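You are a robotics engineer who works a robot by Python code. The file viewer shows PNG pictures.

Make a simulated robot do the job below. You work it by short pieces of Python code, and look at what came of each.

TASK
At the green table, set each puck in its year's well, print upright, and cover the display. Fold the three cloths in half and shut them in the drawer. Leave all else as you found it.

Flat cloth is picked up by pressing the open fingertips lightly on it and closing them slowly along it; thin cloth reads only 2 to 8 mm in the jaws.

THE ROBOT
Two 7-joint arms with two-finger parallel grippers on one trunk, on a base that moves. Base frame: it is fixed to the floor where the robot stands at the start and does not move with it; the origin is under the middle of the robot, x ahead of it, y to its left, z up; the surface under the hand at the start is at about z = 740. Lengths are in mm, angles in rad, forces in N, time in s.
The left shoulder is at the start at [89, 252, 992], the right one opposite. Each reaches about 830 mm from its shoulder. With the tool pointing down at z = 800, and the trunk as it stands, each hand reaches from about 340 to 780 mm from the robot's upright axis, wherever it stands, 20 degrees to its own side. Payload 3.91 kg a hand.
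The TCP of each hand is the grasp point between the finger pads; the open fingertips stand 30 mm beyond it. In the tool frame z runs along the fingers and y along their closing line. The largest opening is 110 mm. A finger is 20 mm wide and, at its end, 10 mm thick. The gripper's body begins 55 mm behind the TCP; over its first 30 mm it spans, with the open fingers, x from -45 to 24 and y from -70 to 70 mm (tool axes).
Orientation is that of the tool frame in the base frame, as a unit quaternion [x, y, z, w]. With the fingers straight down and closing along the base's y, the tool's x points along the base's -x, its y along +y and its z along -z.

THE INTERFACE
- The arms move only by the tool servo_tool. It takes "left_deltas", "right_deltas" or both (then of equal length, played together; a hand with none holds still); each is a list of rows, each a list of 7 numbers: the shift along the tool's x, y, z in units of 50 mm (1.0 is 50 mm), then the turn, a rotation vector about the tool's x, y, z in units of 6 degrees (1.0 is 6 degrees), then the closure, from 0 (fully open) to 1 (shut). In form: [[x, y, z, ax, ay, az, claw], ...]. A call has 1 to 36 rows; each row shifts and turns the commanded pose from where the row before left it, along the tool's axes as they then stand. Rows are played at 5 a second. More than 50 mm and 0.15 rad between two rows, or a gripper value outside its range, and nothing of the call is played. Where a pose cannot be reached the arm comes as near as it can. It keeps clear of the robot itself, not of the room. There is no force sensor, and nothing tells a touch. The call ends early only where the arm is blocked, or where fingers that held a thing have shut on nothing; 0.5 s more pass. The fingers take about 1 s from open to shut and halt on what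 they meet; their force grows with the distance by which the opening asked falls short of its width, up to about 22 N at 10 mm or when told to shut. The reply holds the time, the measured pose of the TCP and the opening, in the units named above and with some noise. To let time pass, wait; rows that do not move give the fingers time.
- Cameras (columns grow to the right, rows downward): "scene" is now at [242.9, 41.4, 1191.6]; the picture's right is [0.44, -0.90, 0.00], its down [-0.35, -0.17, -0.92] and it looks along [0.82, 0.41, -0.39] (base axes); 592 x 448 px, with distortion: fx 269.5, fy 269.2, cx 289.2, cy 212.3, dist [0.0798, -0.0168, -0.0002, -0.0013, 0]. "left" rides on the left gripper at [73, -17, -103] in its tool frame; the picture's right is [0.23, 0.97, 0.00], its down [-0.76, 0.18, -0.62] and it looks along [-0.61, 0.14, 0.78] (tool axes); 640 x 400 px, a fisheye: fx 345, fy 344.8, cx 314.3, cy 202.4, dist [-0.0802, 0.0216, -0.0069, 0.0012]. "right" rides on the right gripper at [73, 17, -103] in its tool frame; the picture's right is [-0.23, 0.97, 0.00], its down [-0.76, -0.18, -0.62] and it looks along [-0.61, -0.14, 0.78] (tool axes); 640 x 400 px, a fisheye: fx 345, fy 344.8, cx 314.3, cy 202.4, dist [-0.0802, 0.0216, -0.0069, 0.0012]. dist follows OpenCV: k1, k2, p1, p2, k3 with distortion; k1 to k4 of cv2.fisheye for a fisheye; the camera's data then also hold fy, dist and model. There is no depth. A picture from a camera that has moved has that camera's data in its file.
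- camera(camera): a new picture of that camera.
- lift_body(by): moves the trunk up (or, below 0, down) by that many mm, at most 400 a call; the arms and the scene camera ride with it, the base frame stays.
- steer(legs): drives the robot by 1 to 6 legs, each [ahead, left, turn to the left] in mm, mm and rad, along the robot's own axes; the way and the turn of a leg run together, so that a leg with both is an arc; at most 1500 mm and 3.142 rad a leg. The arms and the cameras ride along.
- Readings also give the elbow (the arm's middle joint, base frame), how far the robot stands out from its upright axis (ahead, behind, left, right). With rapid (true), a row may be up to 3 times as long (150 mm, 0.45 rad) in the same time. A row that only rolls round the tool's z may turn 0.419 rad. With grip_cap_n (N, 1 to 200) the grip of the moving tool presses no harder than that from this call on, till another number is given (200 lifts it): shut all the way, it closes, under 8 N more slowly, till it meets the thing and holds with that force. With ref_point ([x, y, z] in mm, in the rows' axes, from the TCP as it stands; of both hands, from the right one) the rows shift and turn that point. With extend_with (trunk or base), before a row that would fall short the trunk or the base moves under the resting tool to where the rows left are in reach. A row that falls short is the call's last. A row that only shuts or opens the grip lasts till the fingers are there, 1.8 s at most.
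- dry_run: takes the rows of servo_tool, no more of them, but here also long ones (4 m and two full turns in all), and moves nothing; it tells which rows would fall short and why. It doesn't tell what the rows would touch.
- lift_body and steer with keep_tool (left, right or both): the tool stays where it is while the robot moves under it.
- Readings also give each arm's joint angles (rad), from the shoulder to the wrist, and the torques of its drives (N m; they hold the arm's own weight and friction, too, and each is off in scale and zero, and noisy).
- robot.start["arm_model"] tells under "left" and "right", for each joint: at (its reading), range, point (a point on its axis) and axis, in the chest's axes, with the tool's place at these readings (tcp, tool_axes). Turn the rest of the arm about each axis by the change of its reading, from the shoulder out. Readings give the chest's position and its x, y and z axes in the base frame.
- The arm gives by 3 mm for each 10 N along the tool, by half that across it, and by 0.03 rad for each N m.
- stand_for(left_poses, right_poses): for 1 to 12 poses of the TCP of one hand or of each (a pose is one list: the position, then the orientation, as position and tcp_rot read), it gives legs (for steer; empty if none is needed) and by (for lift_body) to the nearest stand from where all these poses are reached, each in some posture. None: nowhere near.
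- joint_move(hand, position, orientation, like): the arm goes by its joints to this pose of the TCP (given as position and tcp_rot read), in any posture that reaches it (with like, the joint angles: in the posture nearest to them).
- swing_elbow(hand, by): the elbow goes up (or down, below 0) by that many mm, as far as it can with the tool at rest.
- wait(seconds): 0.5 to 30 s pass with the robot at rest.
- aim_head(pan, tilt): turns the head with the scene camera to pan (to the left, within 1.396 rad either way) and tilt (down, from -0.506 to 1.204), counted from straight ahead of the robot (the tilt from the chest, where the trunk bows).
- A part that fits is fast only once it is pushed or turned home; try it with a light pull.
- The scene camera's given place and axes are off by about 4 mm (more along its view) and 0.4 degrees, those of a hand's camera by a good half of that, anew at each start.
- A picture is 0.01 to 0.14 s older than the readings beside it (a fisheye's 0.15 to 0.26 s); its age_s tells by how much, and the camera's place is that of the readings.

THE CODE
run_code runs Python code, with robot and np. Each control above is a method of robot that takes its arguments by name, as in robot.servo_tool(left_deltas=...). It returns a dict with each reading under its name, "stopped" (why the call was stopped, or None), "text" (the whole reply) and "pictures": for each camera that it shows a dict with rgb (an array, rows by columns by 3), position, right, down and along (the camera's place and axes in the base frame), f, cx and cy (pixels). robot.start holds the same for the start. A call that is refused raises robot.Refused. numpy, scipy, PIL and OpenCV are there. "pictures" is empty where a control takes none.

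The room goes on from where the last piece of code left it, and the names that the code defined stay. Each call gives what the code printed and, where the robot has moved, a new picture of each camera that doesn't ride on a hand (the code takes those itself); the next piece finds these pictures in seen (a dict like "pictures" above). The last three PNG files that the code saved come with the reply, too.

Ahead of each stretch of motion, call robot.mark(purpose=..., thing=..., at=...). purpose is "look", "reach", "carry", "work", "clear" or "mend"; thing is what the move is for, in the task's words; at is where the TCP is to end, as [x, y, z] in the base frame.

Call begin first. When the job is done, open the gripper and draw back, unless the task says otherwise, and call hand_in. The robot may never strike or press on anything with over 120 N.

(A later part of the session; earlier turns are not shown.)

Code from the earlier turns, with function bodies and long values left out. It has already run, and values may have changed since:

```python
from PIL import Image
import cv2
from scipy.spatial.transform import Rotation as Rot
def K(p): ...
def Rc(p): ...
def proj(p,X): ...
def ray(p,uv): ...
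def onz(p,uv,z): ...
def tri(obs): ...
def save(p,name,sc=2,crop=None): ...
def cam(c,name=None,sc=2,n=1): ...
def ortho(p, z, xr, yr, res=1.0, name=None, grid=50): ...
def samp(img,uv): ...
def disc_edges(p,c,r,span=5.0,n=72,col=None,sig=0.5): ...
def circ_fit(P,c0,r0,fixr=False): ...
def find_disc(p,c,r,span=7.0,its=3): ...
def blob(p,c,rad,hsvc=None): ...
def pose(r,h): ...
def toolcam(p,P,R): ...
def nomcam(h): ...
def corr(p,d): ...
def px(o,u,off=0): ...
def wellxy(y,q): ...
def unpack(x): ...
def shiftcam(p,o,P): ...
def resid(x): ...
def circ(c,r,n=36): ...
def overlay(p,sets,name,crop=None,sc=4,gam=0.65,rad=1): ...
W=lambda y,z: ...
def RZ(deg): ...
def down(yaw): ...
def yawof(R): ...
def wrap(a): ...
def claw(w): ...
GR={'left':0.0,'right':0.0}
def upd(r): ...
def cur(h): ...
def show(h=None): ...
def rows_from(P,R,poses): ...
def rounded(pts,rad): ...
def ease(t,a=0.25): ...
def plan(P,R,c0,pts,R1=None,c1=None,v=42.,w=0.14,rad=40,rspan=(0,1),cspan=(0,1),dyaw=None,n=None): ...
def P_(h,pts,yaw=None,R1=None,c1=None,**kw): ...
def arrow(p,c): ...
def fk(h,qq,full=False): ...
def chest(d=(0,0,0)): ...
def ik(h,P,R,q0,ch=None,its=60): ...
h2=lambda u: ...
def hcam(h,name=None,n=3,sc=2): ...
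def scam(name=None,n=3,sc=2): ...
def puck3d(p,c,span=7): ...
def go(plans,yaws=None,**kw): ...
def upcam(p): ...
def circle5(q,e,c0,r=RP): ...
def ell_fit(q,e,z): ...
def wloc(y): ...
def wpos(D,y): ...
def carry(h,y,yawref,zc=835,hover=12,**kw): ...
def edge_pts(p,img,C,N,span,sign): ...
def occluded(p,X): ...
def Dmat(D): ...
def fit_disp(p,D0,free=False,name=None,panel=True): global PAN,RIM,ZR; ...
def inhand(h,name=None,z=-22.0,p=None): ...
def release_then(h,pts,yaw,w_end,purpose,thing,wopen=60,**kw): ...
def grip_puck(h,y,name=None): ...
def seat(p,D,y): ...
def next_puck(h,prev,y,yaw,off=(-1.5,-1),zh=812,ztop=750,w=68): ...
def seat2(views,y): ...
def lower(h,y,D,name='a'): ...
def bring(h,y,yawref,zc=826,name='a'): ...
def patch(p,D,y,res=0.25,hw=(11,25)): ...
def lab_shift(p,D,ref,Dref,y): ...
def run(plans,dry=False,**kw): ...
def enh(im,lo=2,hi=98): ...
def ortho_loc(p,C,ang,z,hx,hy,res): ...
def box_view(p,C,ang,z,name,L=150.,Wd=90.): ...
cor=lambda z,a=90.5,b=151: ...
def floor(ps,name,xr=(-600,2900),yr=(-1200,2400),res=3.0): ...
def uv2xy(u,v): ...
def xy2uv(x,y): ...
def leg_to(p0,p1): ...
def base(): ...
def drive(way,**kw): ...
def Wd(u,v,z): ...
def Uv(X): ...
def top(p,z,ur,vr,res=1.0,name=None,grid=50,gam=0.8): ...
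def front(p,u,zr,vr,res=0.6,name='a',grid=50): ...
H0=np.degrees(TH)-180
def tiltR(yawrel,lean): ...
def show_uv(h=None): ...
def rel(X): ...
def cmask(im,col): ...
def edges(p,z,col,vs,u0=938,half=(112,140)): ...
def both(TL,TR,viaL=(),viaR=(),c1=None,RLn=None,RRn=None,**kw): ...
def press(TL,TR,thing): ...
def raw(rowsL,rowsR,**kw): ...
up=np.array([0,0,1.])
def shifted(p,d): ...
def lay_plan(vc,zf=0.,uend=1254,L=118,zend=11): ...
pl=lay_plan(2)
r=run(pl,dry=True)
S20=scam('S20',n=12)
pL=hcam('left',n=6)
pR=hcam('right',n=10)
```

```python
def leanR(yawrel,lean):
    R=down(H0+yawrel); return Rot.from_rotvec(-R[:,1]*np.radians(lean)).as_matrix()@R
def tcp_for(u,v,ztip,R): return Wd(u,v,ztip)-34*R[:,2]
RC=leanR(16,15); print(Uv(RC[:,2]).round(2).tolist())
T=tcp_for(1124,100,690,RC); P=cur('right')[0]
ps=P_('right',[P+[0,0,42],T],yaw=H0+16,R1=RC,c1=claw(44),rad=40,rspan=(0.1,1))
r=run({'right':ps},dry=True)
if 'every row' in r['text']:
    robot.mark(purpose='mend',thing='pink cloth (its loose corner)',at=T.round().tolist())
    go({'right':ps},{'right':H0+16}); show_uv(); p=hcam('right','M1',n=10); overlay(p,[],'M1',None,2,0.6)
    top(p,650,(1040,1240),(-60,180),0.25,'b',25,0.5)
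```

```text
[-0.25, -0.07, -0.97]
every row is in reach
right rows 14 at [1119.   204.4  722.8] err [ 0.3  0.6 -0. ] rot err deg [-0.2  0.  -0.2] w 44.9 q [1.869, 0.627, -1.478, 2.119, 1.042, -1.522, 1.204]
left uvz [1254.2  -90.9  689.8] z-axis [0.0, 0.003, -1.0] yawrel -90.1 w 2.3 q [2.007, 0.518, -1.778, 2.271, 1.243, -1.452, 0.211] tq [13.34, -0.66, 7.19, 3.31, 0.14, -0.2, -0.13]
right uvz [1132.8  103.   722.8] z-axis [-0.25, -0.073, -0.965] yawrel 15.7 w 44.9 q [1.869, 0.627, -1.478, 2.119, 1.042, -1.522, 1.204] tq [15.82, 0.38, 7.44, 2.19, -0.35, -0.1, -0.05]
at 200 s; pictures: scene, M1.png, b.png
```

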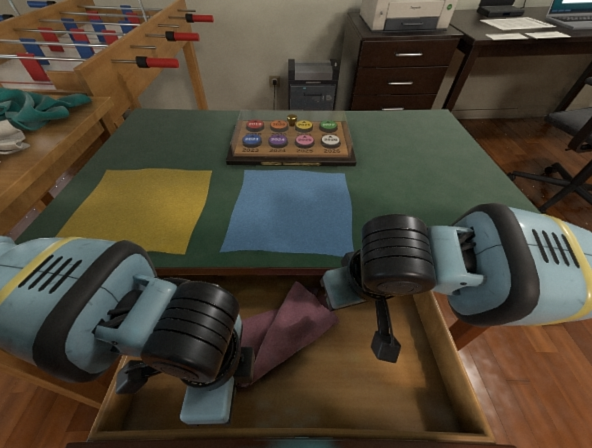

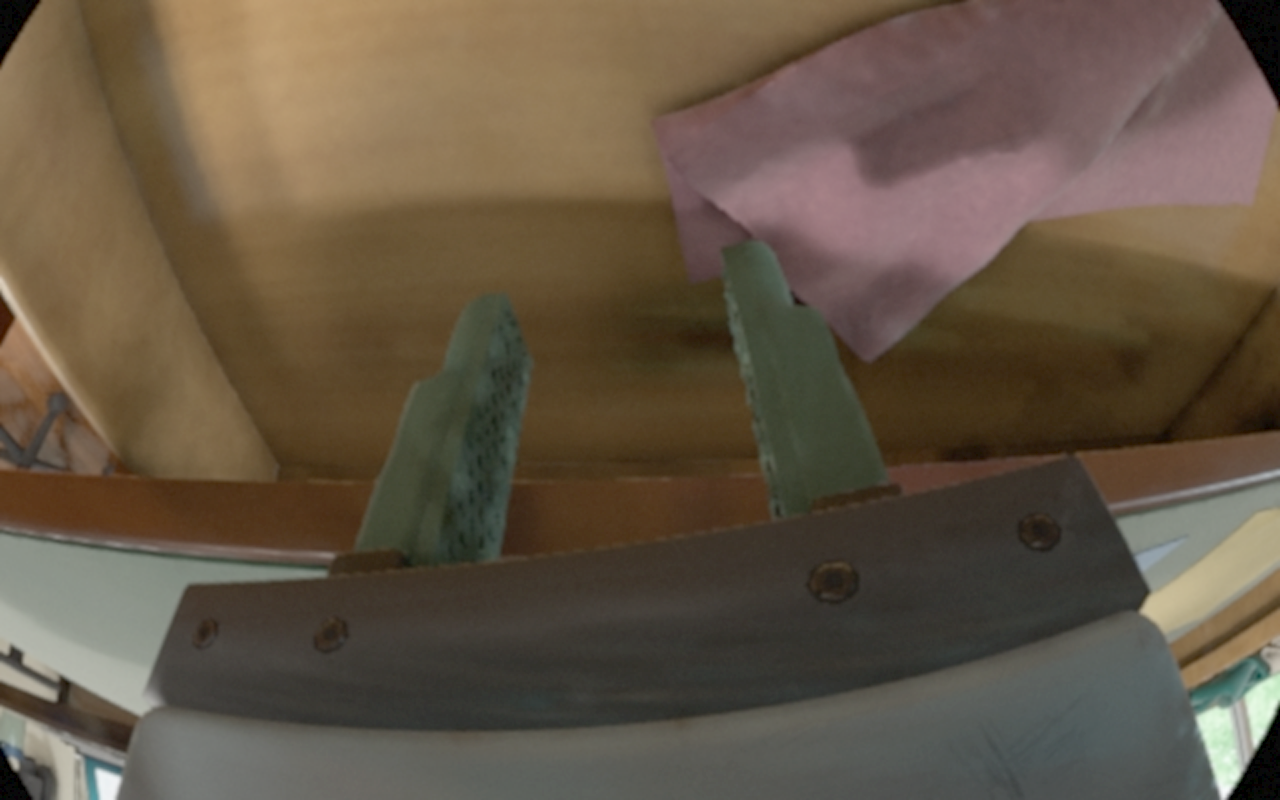

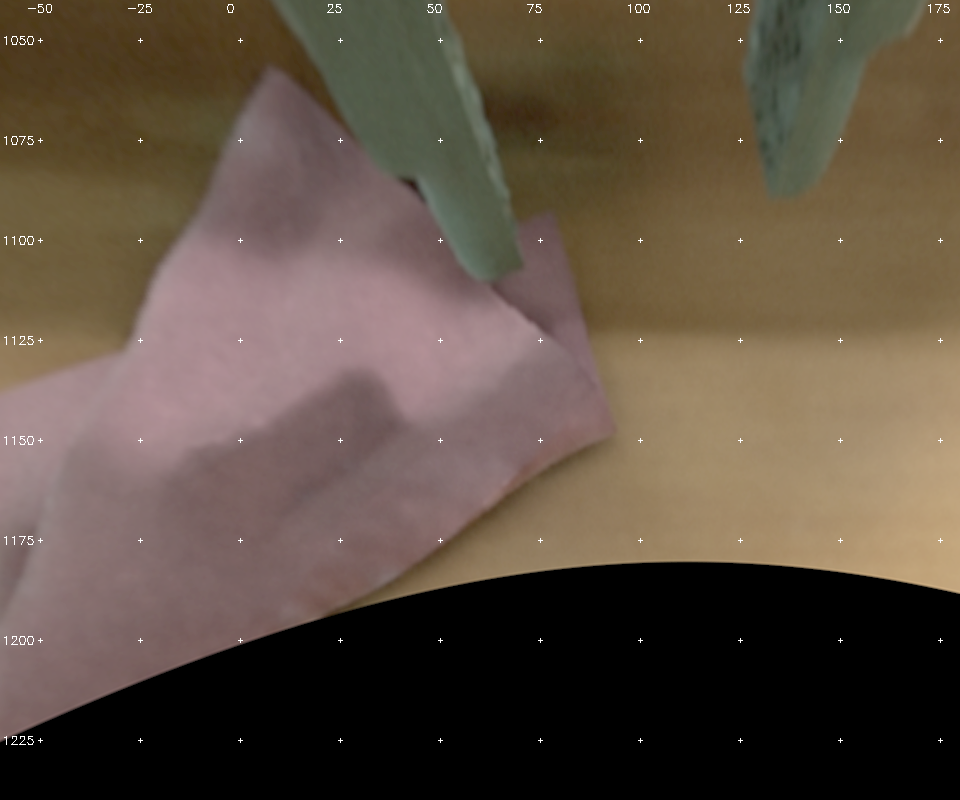

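```python
def Cab(a,b): return (1093+0.961*a-0.275*b, 78+0.275*a+0.961*b)
RCp=Rot.from_rotvec(Wd(0.961,0.275,0)*np.radians(-0.5)).as_matrix()@RC
pts=[tcp_for(*Cab(15,13),676,RC),tcp_for(*Cab(15,12),658,RC),tcp_for(*Cab(15,-20),657,RC)]
ps=P_('right',pts,R1=RCp,c1=claw(30),rad=7,v=9,cspan=(0,0.3))
ps+=[(tcp_for(*Cab(15,-21),z,RC),RCp,claw(30)) for z in(653,650,648,648)]
r=run({'right':ps},dry=True)
if 'every row' in r['text']:
    robot.mark(purpose='mend',thing='pink cloth (its loose corner)',at=ps[-1][0].round().tolist())
    go({'right':ps}); show_uv('right'); p=hcam('right','M2',n=10); overlay(p,[],'M2',None,2,0.6)
```

```text
every row is in reach
right rows 15 at [1111.3  164.8  680.8] err [-0.  -0.1 -0. ] rot err deg [-0.1  0.3  0.3] w 29.6 q [1.82, 0.503, -1.532, 1.981, 0.956, -1.464, 1.21]
right uvz [1121.6   64.3  680.8] z-axis [-0.251, -0.082, -0.965] yawrel 16.2 w 29.6 q [1.82, 0.503, -1.532, 1.981, 0.956, -1.464, 1.21] tq [16.38, 0.27, 7.93, 3.08, -0.36, -0.15, -0.07]
at 204 s; pictures: scene, M2.png
```

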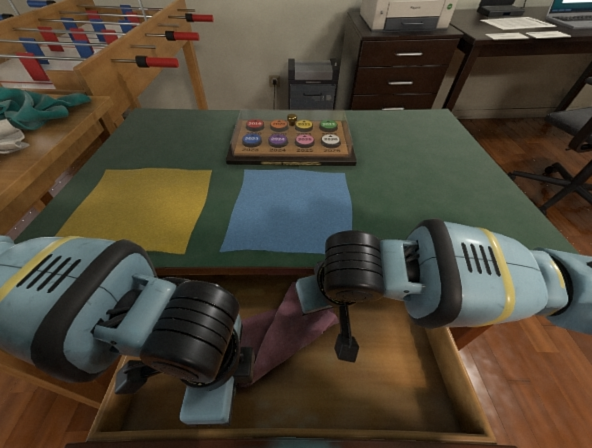

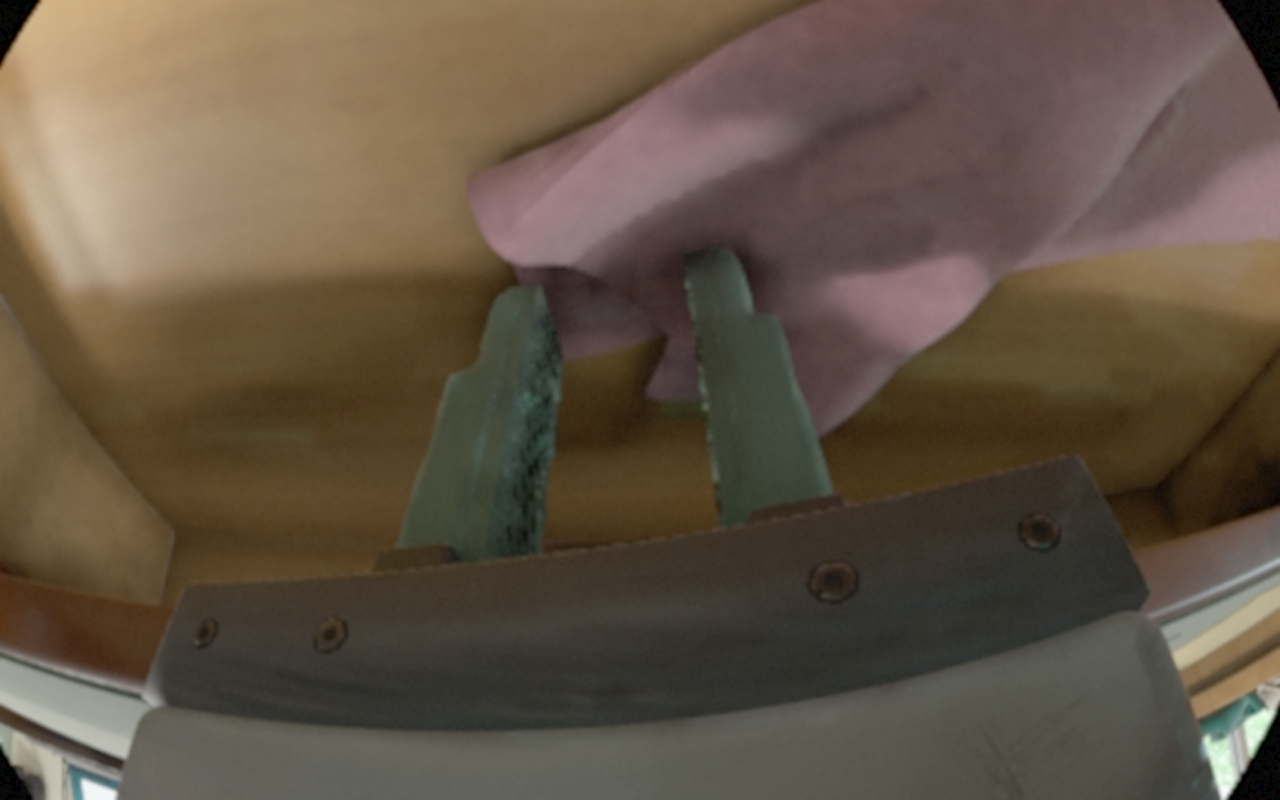

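```python
RS=leanR(0,20); WS=60
def inner(u,v,z): return tcp_for(u,v+WS/2+5,z,RS)
P,R=cur('right'); tip=P+R[:,2]*34+R[:,1]*(29.6/2+5); print('inner tip',Uv(tip))
ps=P_('right',[inner(1120,43,650)],R1=RS,c1=claw(WS),n=5)
ps+=[(inner(1120,43,z),RS,claw(WS)) for z in(647,644,642,642)]
robot.mark(purpose='mend',thing='pink cloth (draw its top layer forward)',at=inner(1204,96,646).round().tolist())
go({'right':ps}); show_uv('right'); p=hcam('right','M3',n=10); overlay(p,[],'M3',None,2,0.6)
```

```text
inner tip [1118.6   42.5  648.2]
right rows 9 at [1119.6  178.9  679.8] err [-0.4 -0.5  5.9] rot err deg [-0.4  0.2 -0.2] w 60.1 q [1.763, 0.508, -1.522, 2.059, 0.801, -1.585, 1.539]
right uvz [1131.1   77.5  679.8] z-axis [-0.345, -0.005, -0.939] yawrel -0.3 w 60.1 q [1.763, 0.508, -1.522, 2.059, 0.801, -1.585, 1.539] tq [10.45, 0.76, 3.25, 1.67, 0.34, -0.17, -0.12]
at 205 s; pictures: scene, M3.png
```

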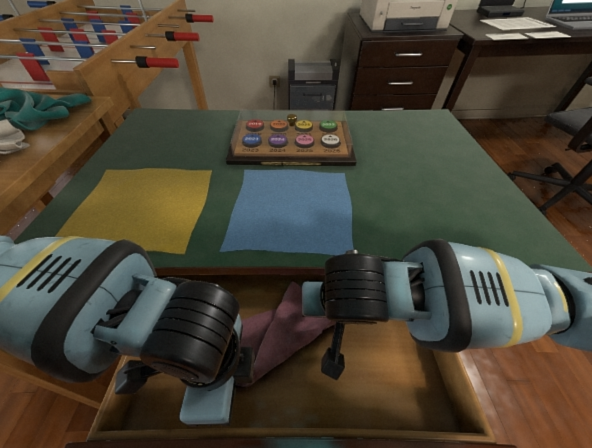

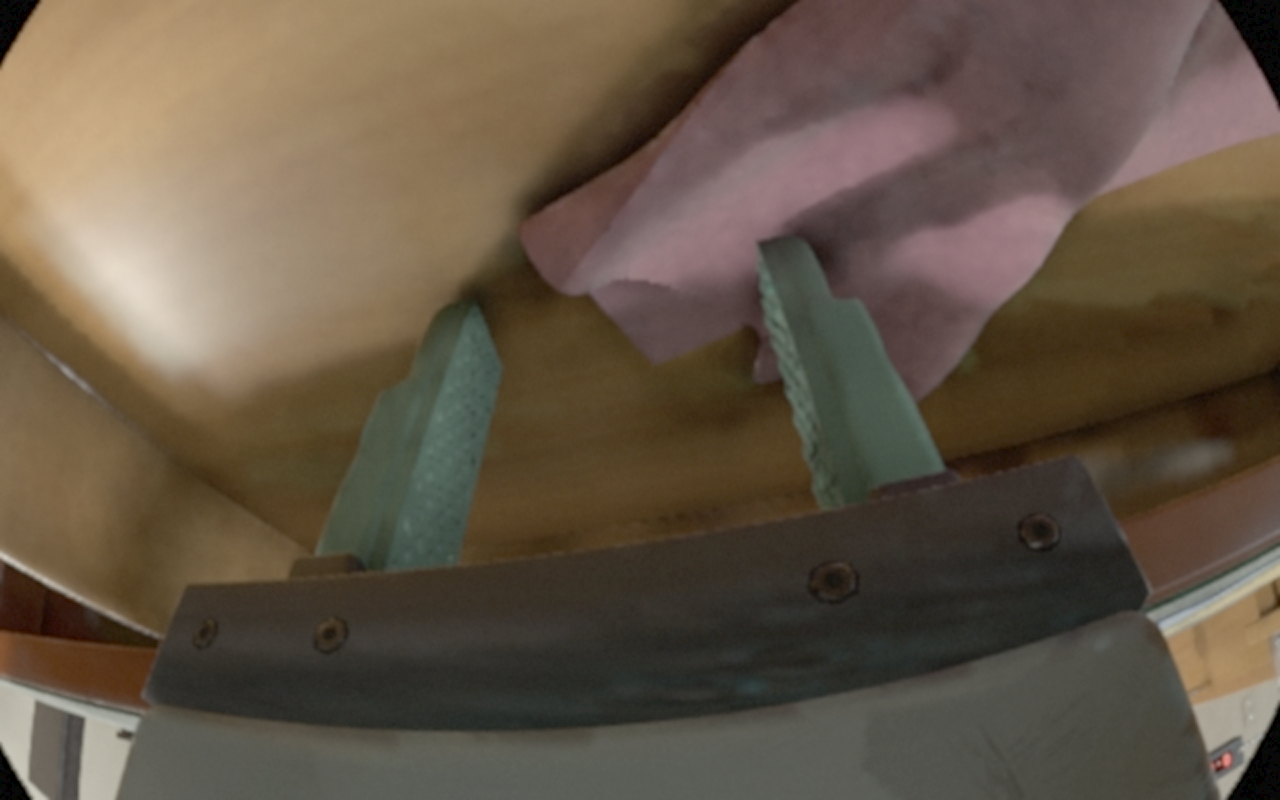

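```python
import inspect
pl=hcam('left','l_a',2); pr=hcam('right','r_a',2); ps=scam('s_a',2)
show_uv('left'); show_uv('right')
```

```text
left uvz [1254.6  -90.8  689.9] z-axis [-0.001, 0.001, -1.0] yawrel -90.1 w 2.3 q [2.011, 0.518, -1.775, 2.272, 1.244, -1.454, 0.211] tq [12.97, -0.68, 7.32, 2.77, -0.07, -0.24, 0.01]
right uvz [1131.1   77.5  679.8] z-axis [-0.345, -0.005, -0.939] yawrel -0.3 w 60.1 q [1.763, 0.508, -1.522, 2.059, 0.801, -1.585, 1.539] tq [10.45, 0.76, 3.25, 1.67, 0.34, -0.17, -0.12]
at 205 s; pictures: l_a.png, r_a.png, s_a.png
```

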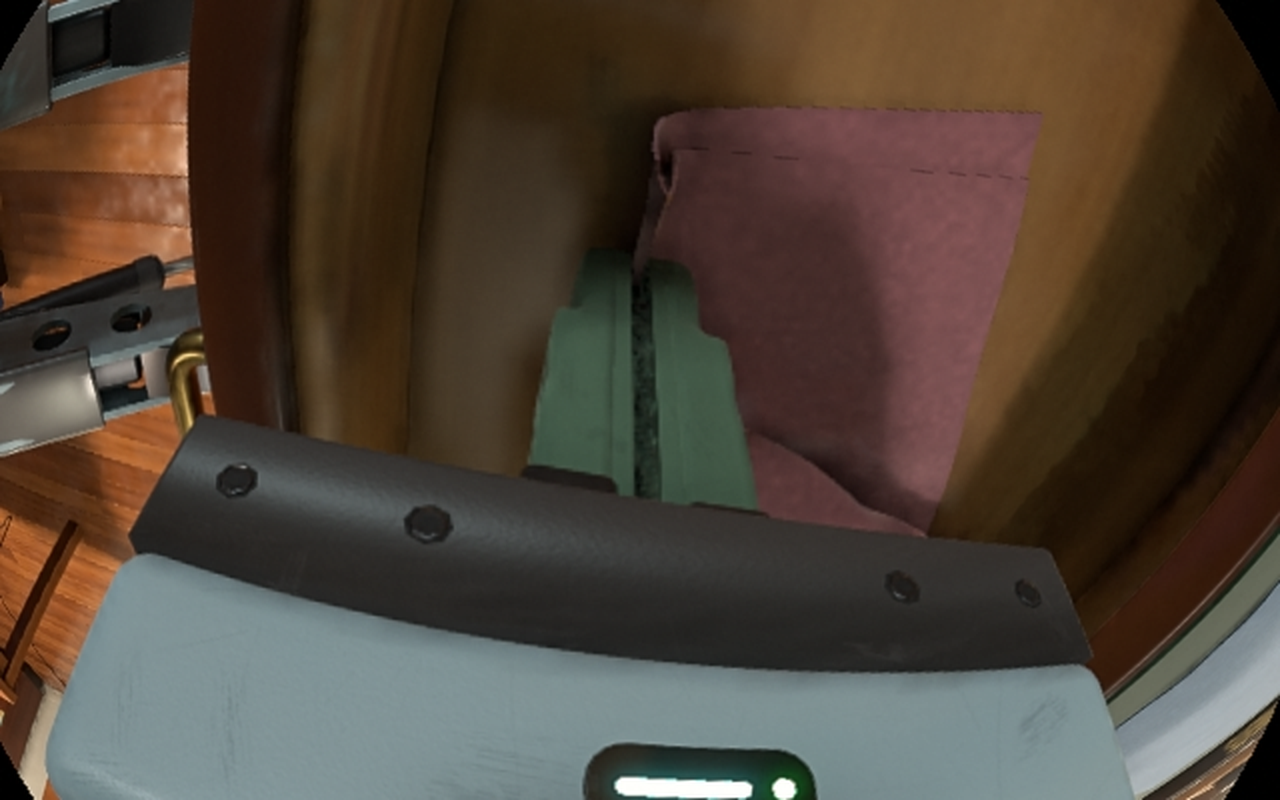

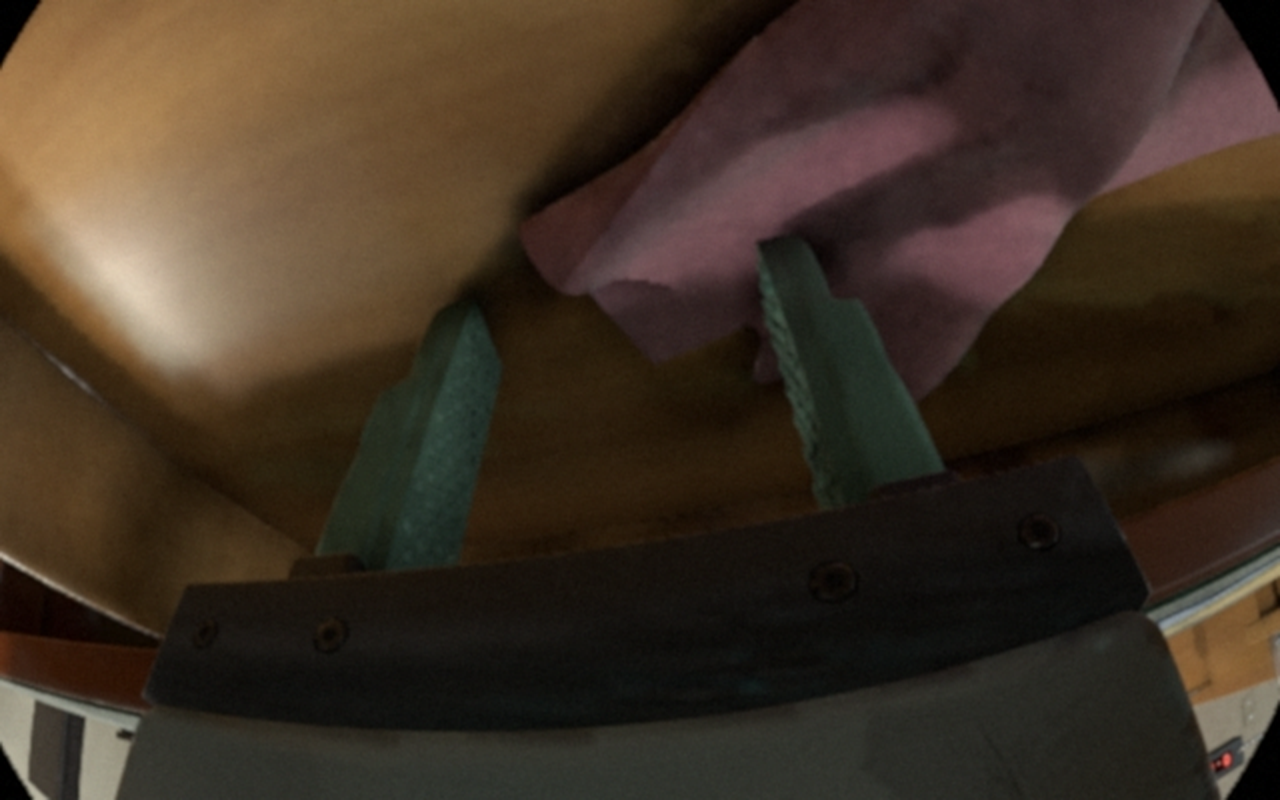

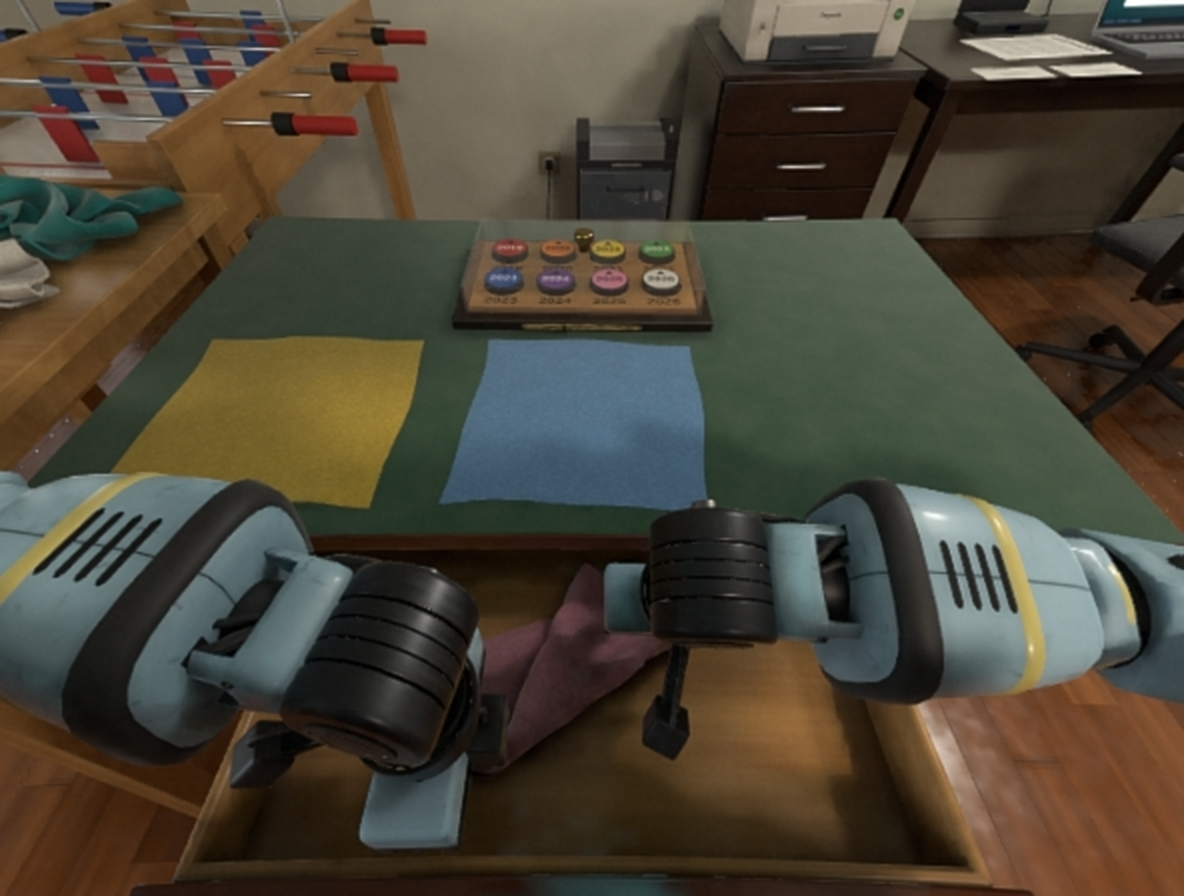

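```python
top(pr,650,(1040,1300),(-120,160),0.4,'r_top',grid=20,gam=0.6)
```

```text
at 205 s; pictures: r_top.png
```

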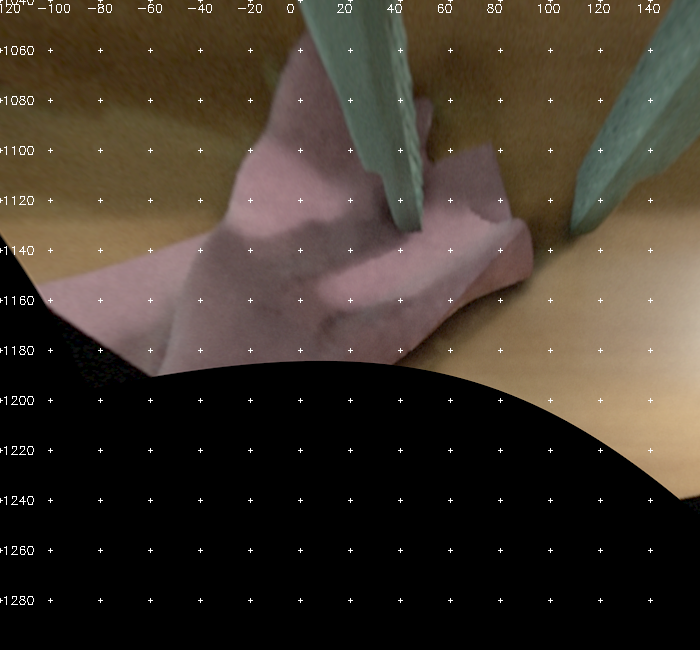

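```python
P0,R0=cur('right'); U0=Uv(P0); print(U0)
def arc(a,r=190.): return np.array([1254+r*np.cos(np.radians(a)),-91+r*np.sin(np.radians(a))])
S0=arc(135)
pl=[(P0+3*up,R0,GR['right'])]
for a in (133.5,131,128.5,126,125):
    d=arc(a)-S0
    pl.append((Wd(U0[0]+d[0],U0[1]+d[1],U0[2]+3),R0,GR['right']))
robot.mark(purpose='mend',thing='pink cloth',at=pl[-1][0].round().tolist())
r=go({'right':pl}); show_uv()
pr=hcam('right','r_b',2); ps=scam('s_b',2)
top(pr,650,(1040,1300),(-120,160),0.4,'r_top',grid=20,gam=0.6);
```

```text
[1131.1   77.5  679.8]
right rows 6 at [1142.3  201.9  679.9] err [-0.7 -0.5 -2.9] rot err deg [ 0.1  0.  -0. ] w 60.5 q [1.747, 0.581, -1.543, 2.169, 0.778, -1.599, 1.58]
left uvz [1254.4  -91.   689.7] z-axis [0.0, 0.003, -1.0] yawrel -90.1 w 2.3 q [2.007, 0.518, -1.778, 2.269, 1.241, -1.45, 0.211] tq [13.86, -0.85, 7.27, 2.01, 0.1, -0.2, -0.06]
right uvz [1155.8   98.4  679.9] z-axis [-0.345, -0.003, -0.939] yawrel -0.3 w 60.5 q [1.747, 0.581, -1.543, 2.169, 0.778, -1.599, 1.58] tq [12.06, 1.57, 4.4, 2.74, 0.11, -0.59, -0.12]
at 207 s; pictures: scene, r_b.png, s_b.png, r_top.png
```

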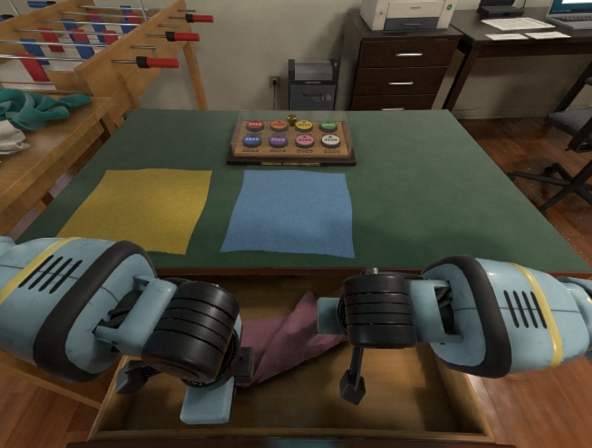

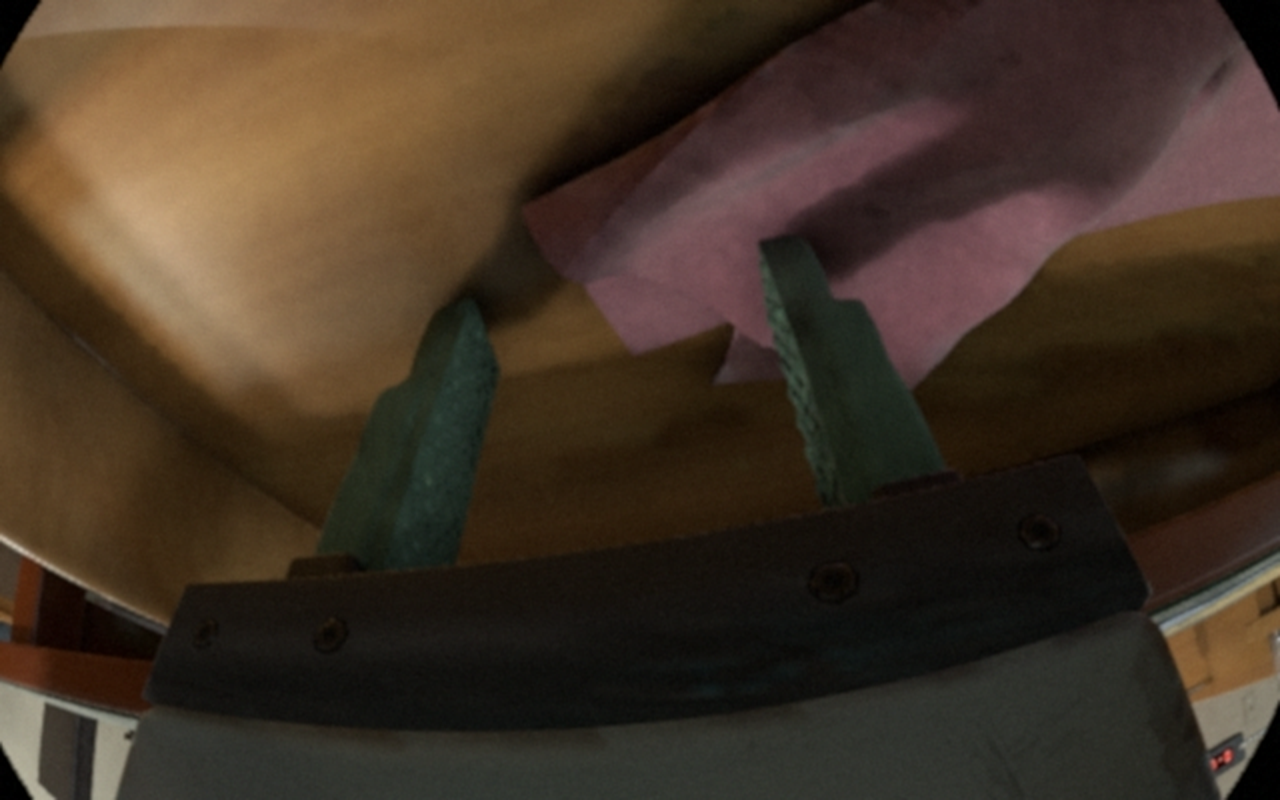

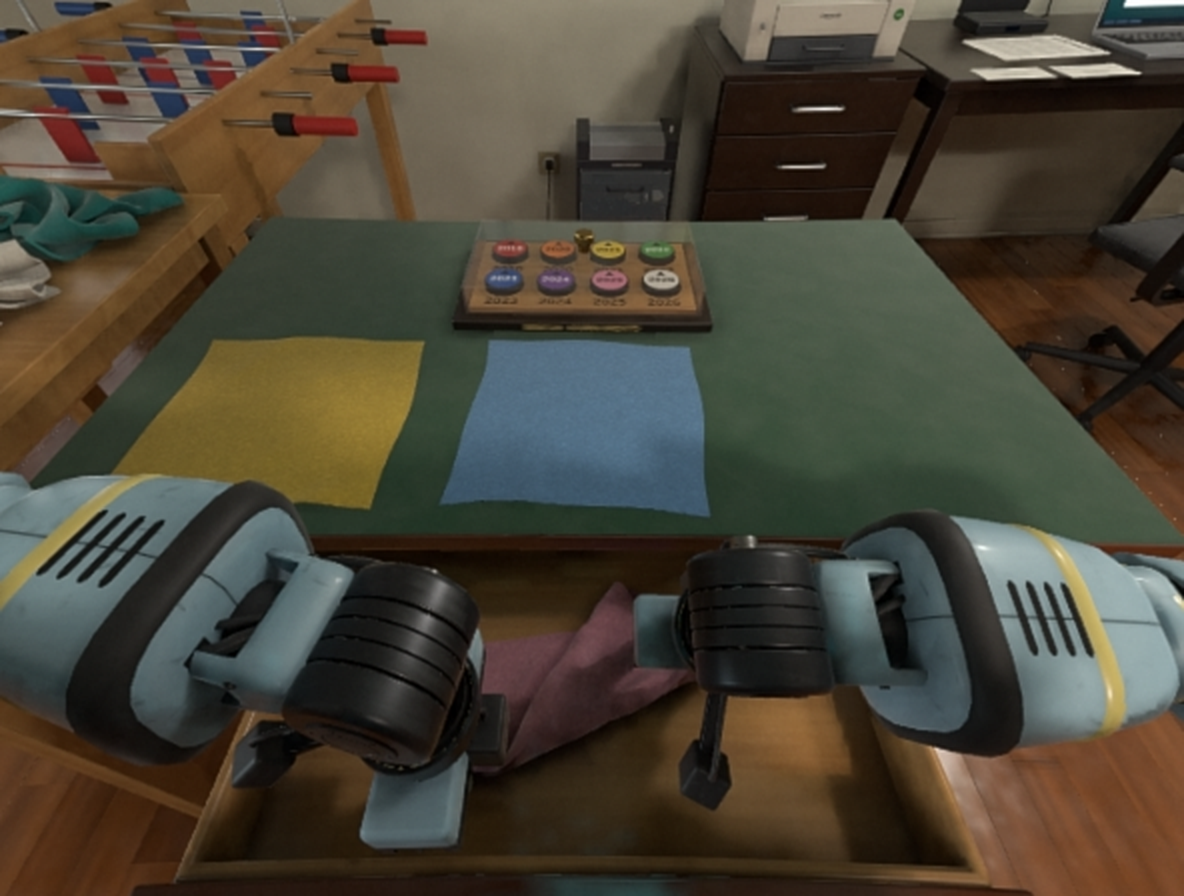

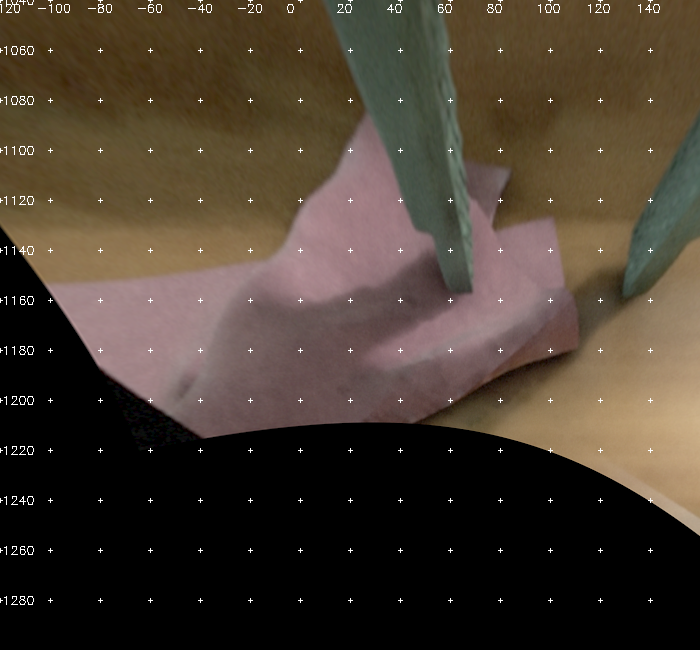

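```python
P0,R0=cur('right'); U0=Uv(P0); S0=arc(125)
pl=[]
for a in (123.5,121,118.5,116,115):
    d=arc(a)-S0
    pl.append((Wd(U0[0]+d[0],U0[1]+d[1],U0[2]),R0,GR['right']))
d=arc(115)-S0
for dz,dv in ((8,0),(22,2),(38,6),(46,10)):
    pl.append((Wd(U0[0]+d[0],U0[1]+d[1]+dv,U0[2]+dz),R0,GR['right']))
robot.mark(purpose='mend',thing='pink cloth',at=pl[-1][0].round().tolist())
r=go({'right':pl}); show_uv()
pr=hcam('right','r_c',2); ps=scam('s_c',2)
top(pr,650,(1060,1310),(-120,180),0.4,'r_top',grid=20,gam=0.6);
```

```text
right rows 9 at [1168.3  231.7  724.1] err [-0.2  0.8 -1.8] rot err deg [ 0.4 -0.3  0.1] w 60.5 q [1.798, 0.672, -1.485, 2.349, 0.88, -1.695, 1.618]
left uvz [1254.2  -90.9  689.9] z-axis [0.0, 0.003, -1.0] yawrel -90.1 w 2.3 q [2.007, 0.518, -1.777, 2.271, 1.243, -1.452, 0.211] tq [13.43, -0.1, 7.06, 2.56, 0.04, -0.25, -0.04]
right uvz [1184.4  125.8  724.1] z-axis [-0.339, 0.002, -0.941] yawrel -0.1 w 60.5 q [1.798, 0.672, -1.485, 2.349, 0.88, -1.695, 1.618] tq [14.37, 1.0, 6.44, 2.51, -0.44, -0.2, -0.06]
at 209 s; pictures: scene, r_c.png, s_c.png, r_top.png
```

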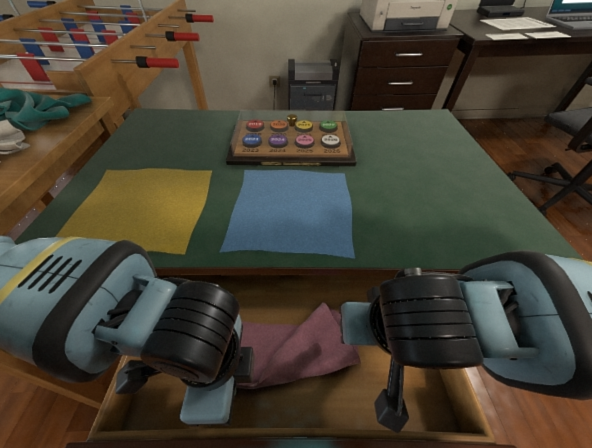

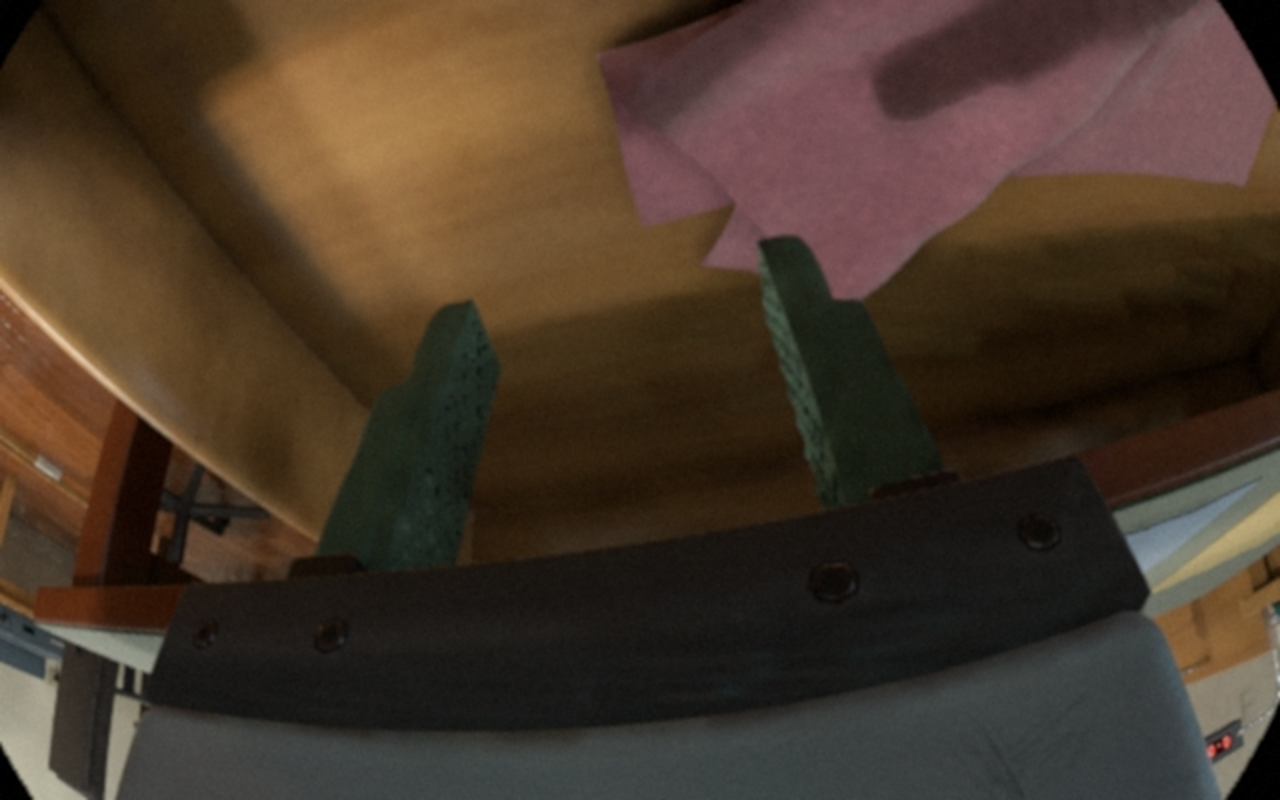

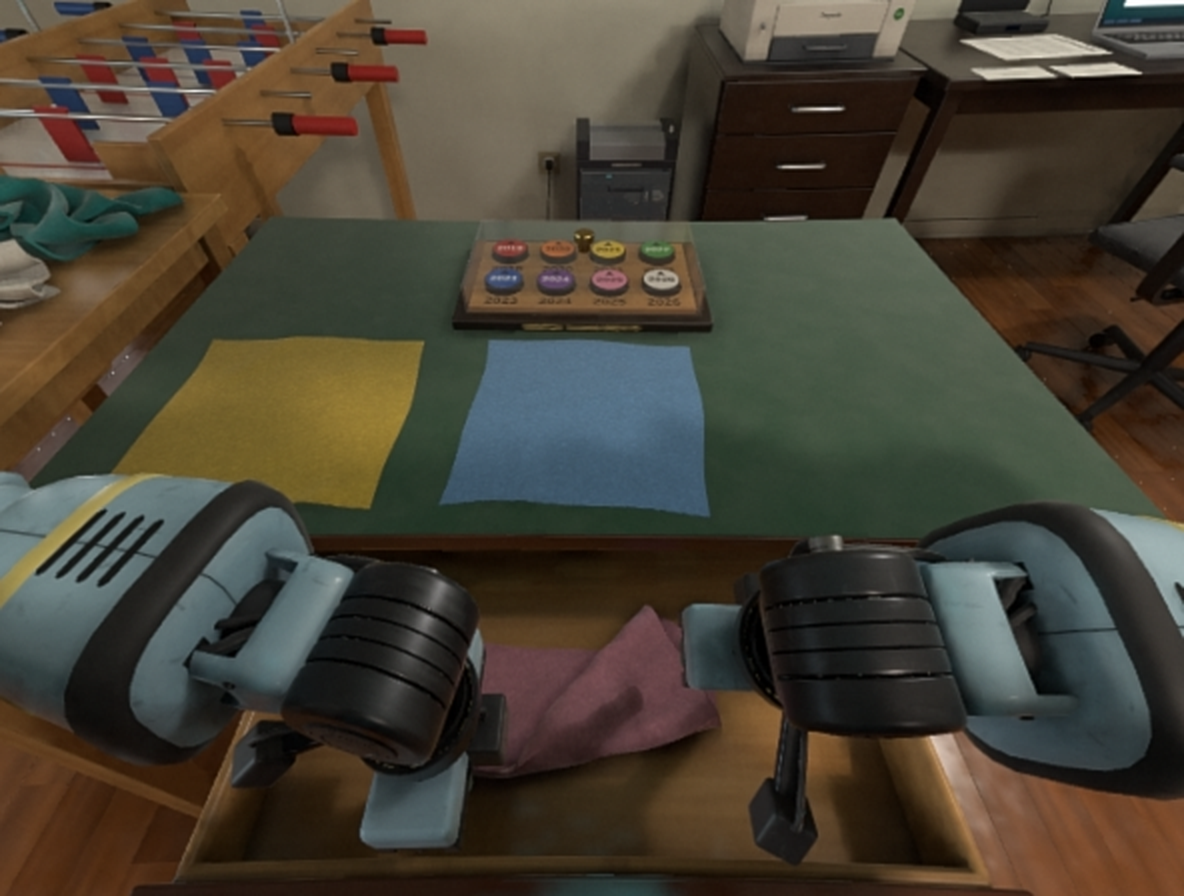

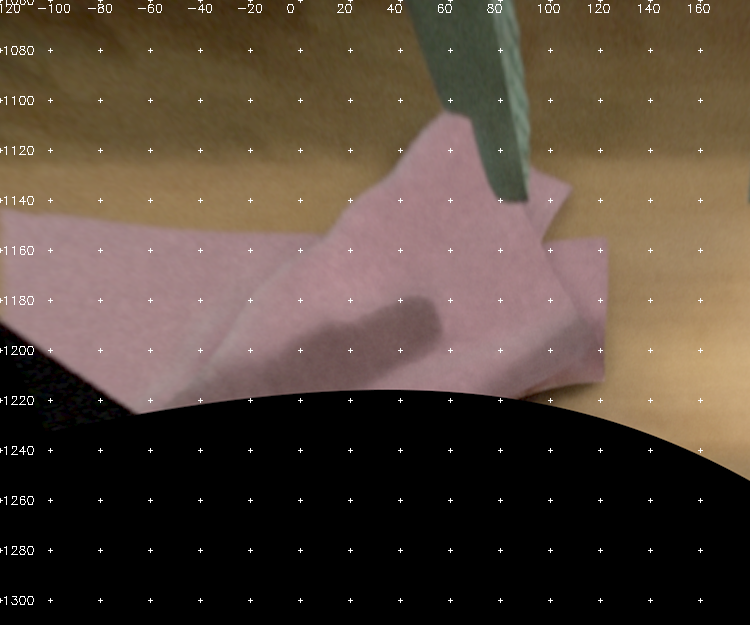

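```python
pr=hcam('right',None,6); ps=scam(None,6)
def zoom(p,crop,name,sc=6,gam=0.7):
    x0,y0,x1,y1=crop; im=p['rgb'][y0:y1,x0:x1].astype(float)
    im=cv2.resize(im,None,fx=sc,fy=sc,interpolation=cv2.INTER_CUBIC).clip(0,255)
    lo,hi=np.percentile(im,0.5),np.percentile(im,99.5); im=(((im-lo)/(hi-lo)).clip(0,1)**gam*255).astype(np.uint8).copy()
    for x in range((x0//20+1)*20,x1,20): cv2.putText(im,str(x),(int((x-x0+.5)*sc)-12,12),0,0.4,(255,255,255),1); cv2.line(im,(int((x-x0+.5)*sc),14),(int((x-x0+.5)*sc),22),(255,255,255))
    for y in range((y0//20+1)*20,y1,20): cv2.putText(im,str(y),(10,int((y-y0+.5)*sc)+4),0,0.4,(255,255,255),1); cv2.line(im,(0,int((y-y0+.5)*sc)),(8,int((y-y0+.5)*sc)),(255,255,255))
    Image.fromarray(im).save(name+'.png')
zoom(pr,(280,0,520,170),'z1',5,1.0); zoom(ps,(240,285,380,400),'z2',8,1.0)
print(Uv(pr['position']),Uv(ps['position']))
```

```text
[1285.7  108.8  790.2] [1358.6    2.4 1154.1]
at 209 s; pictures: z1.png, z2.png
```

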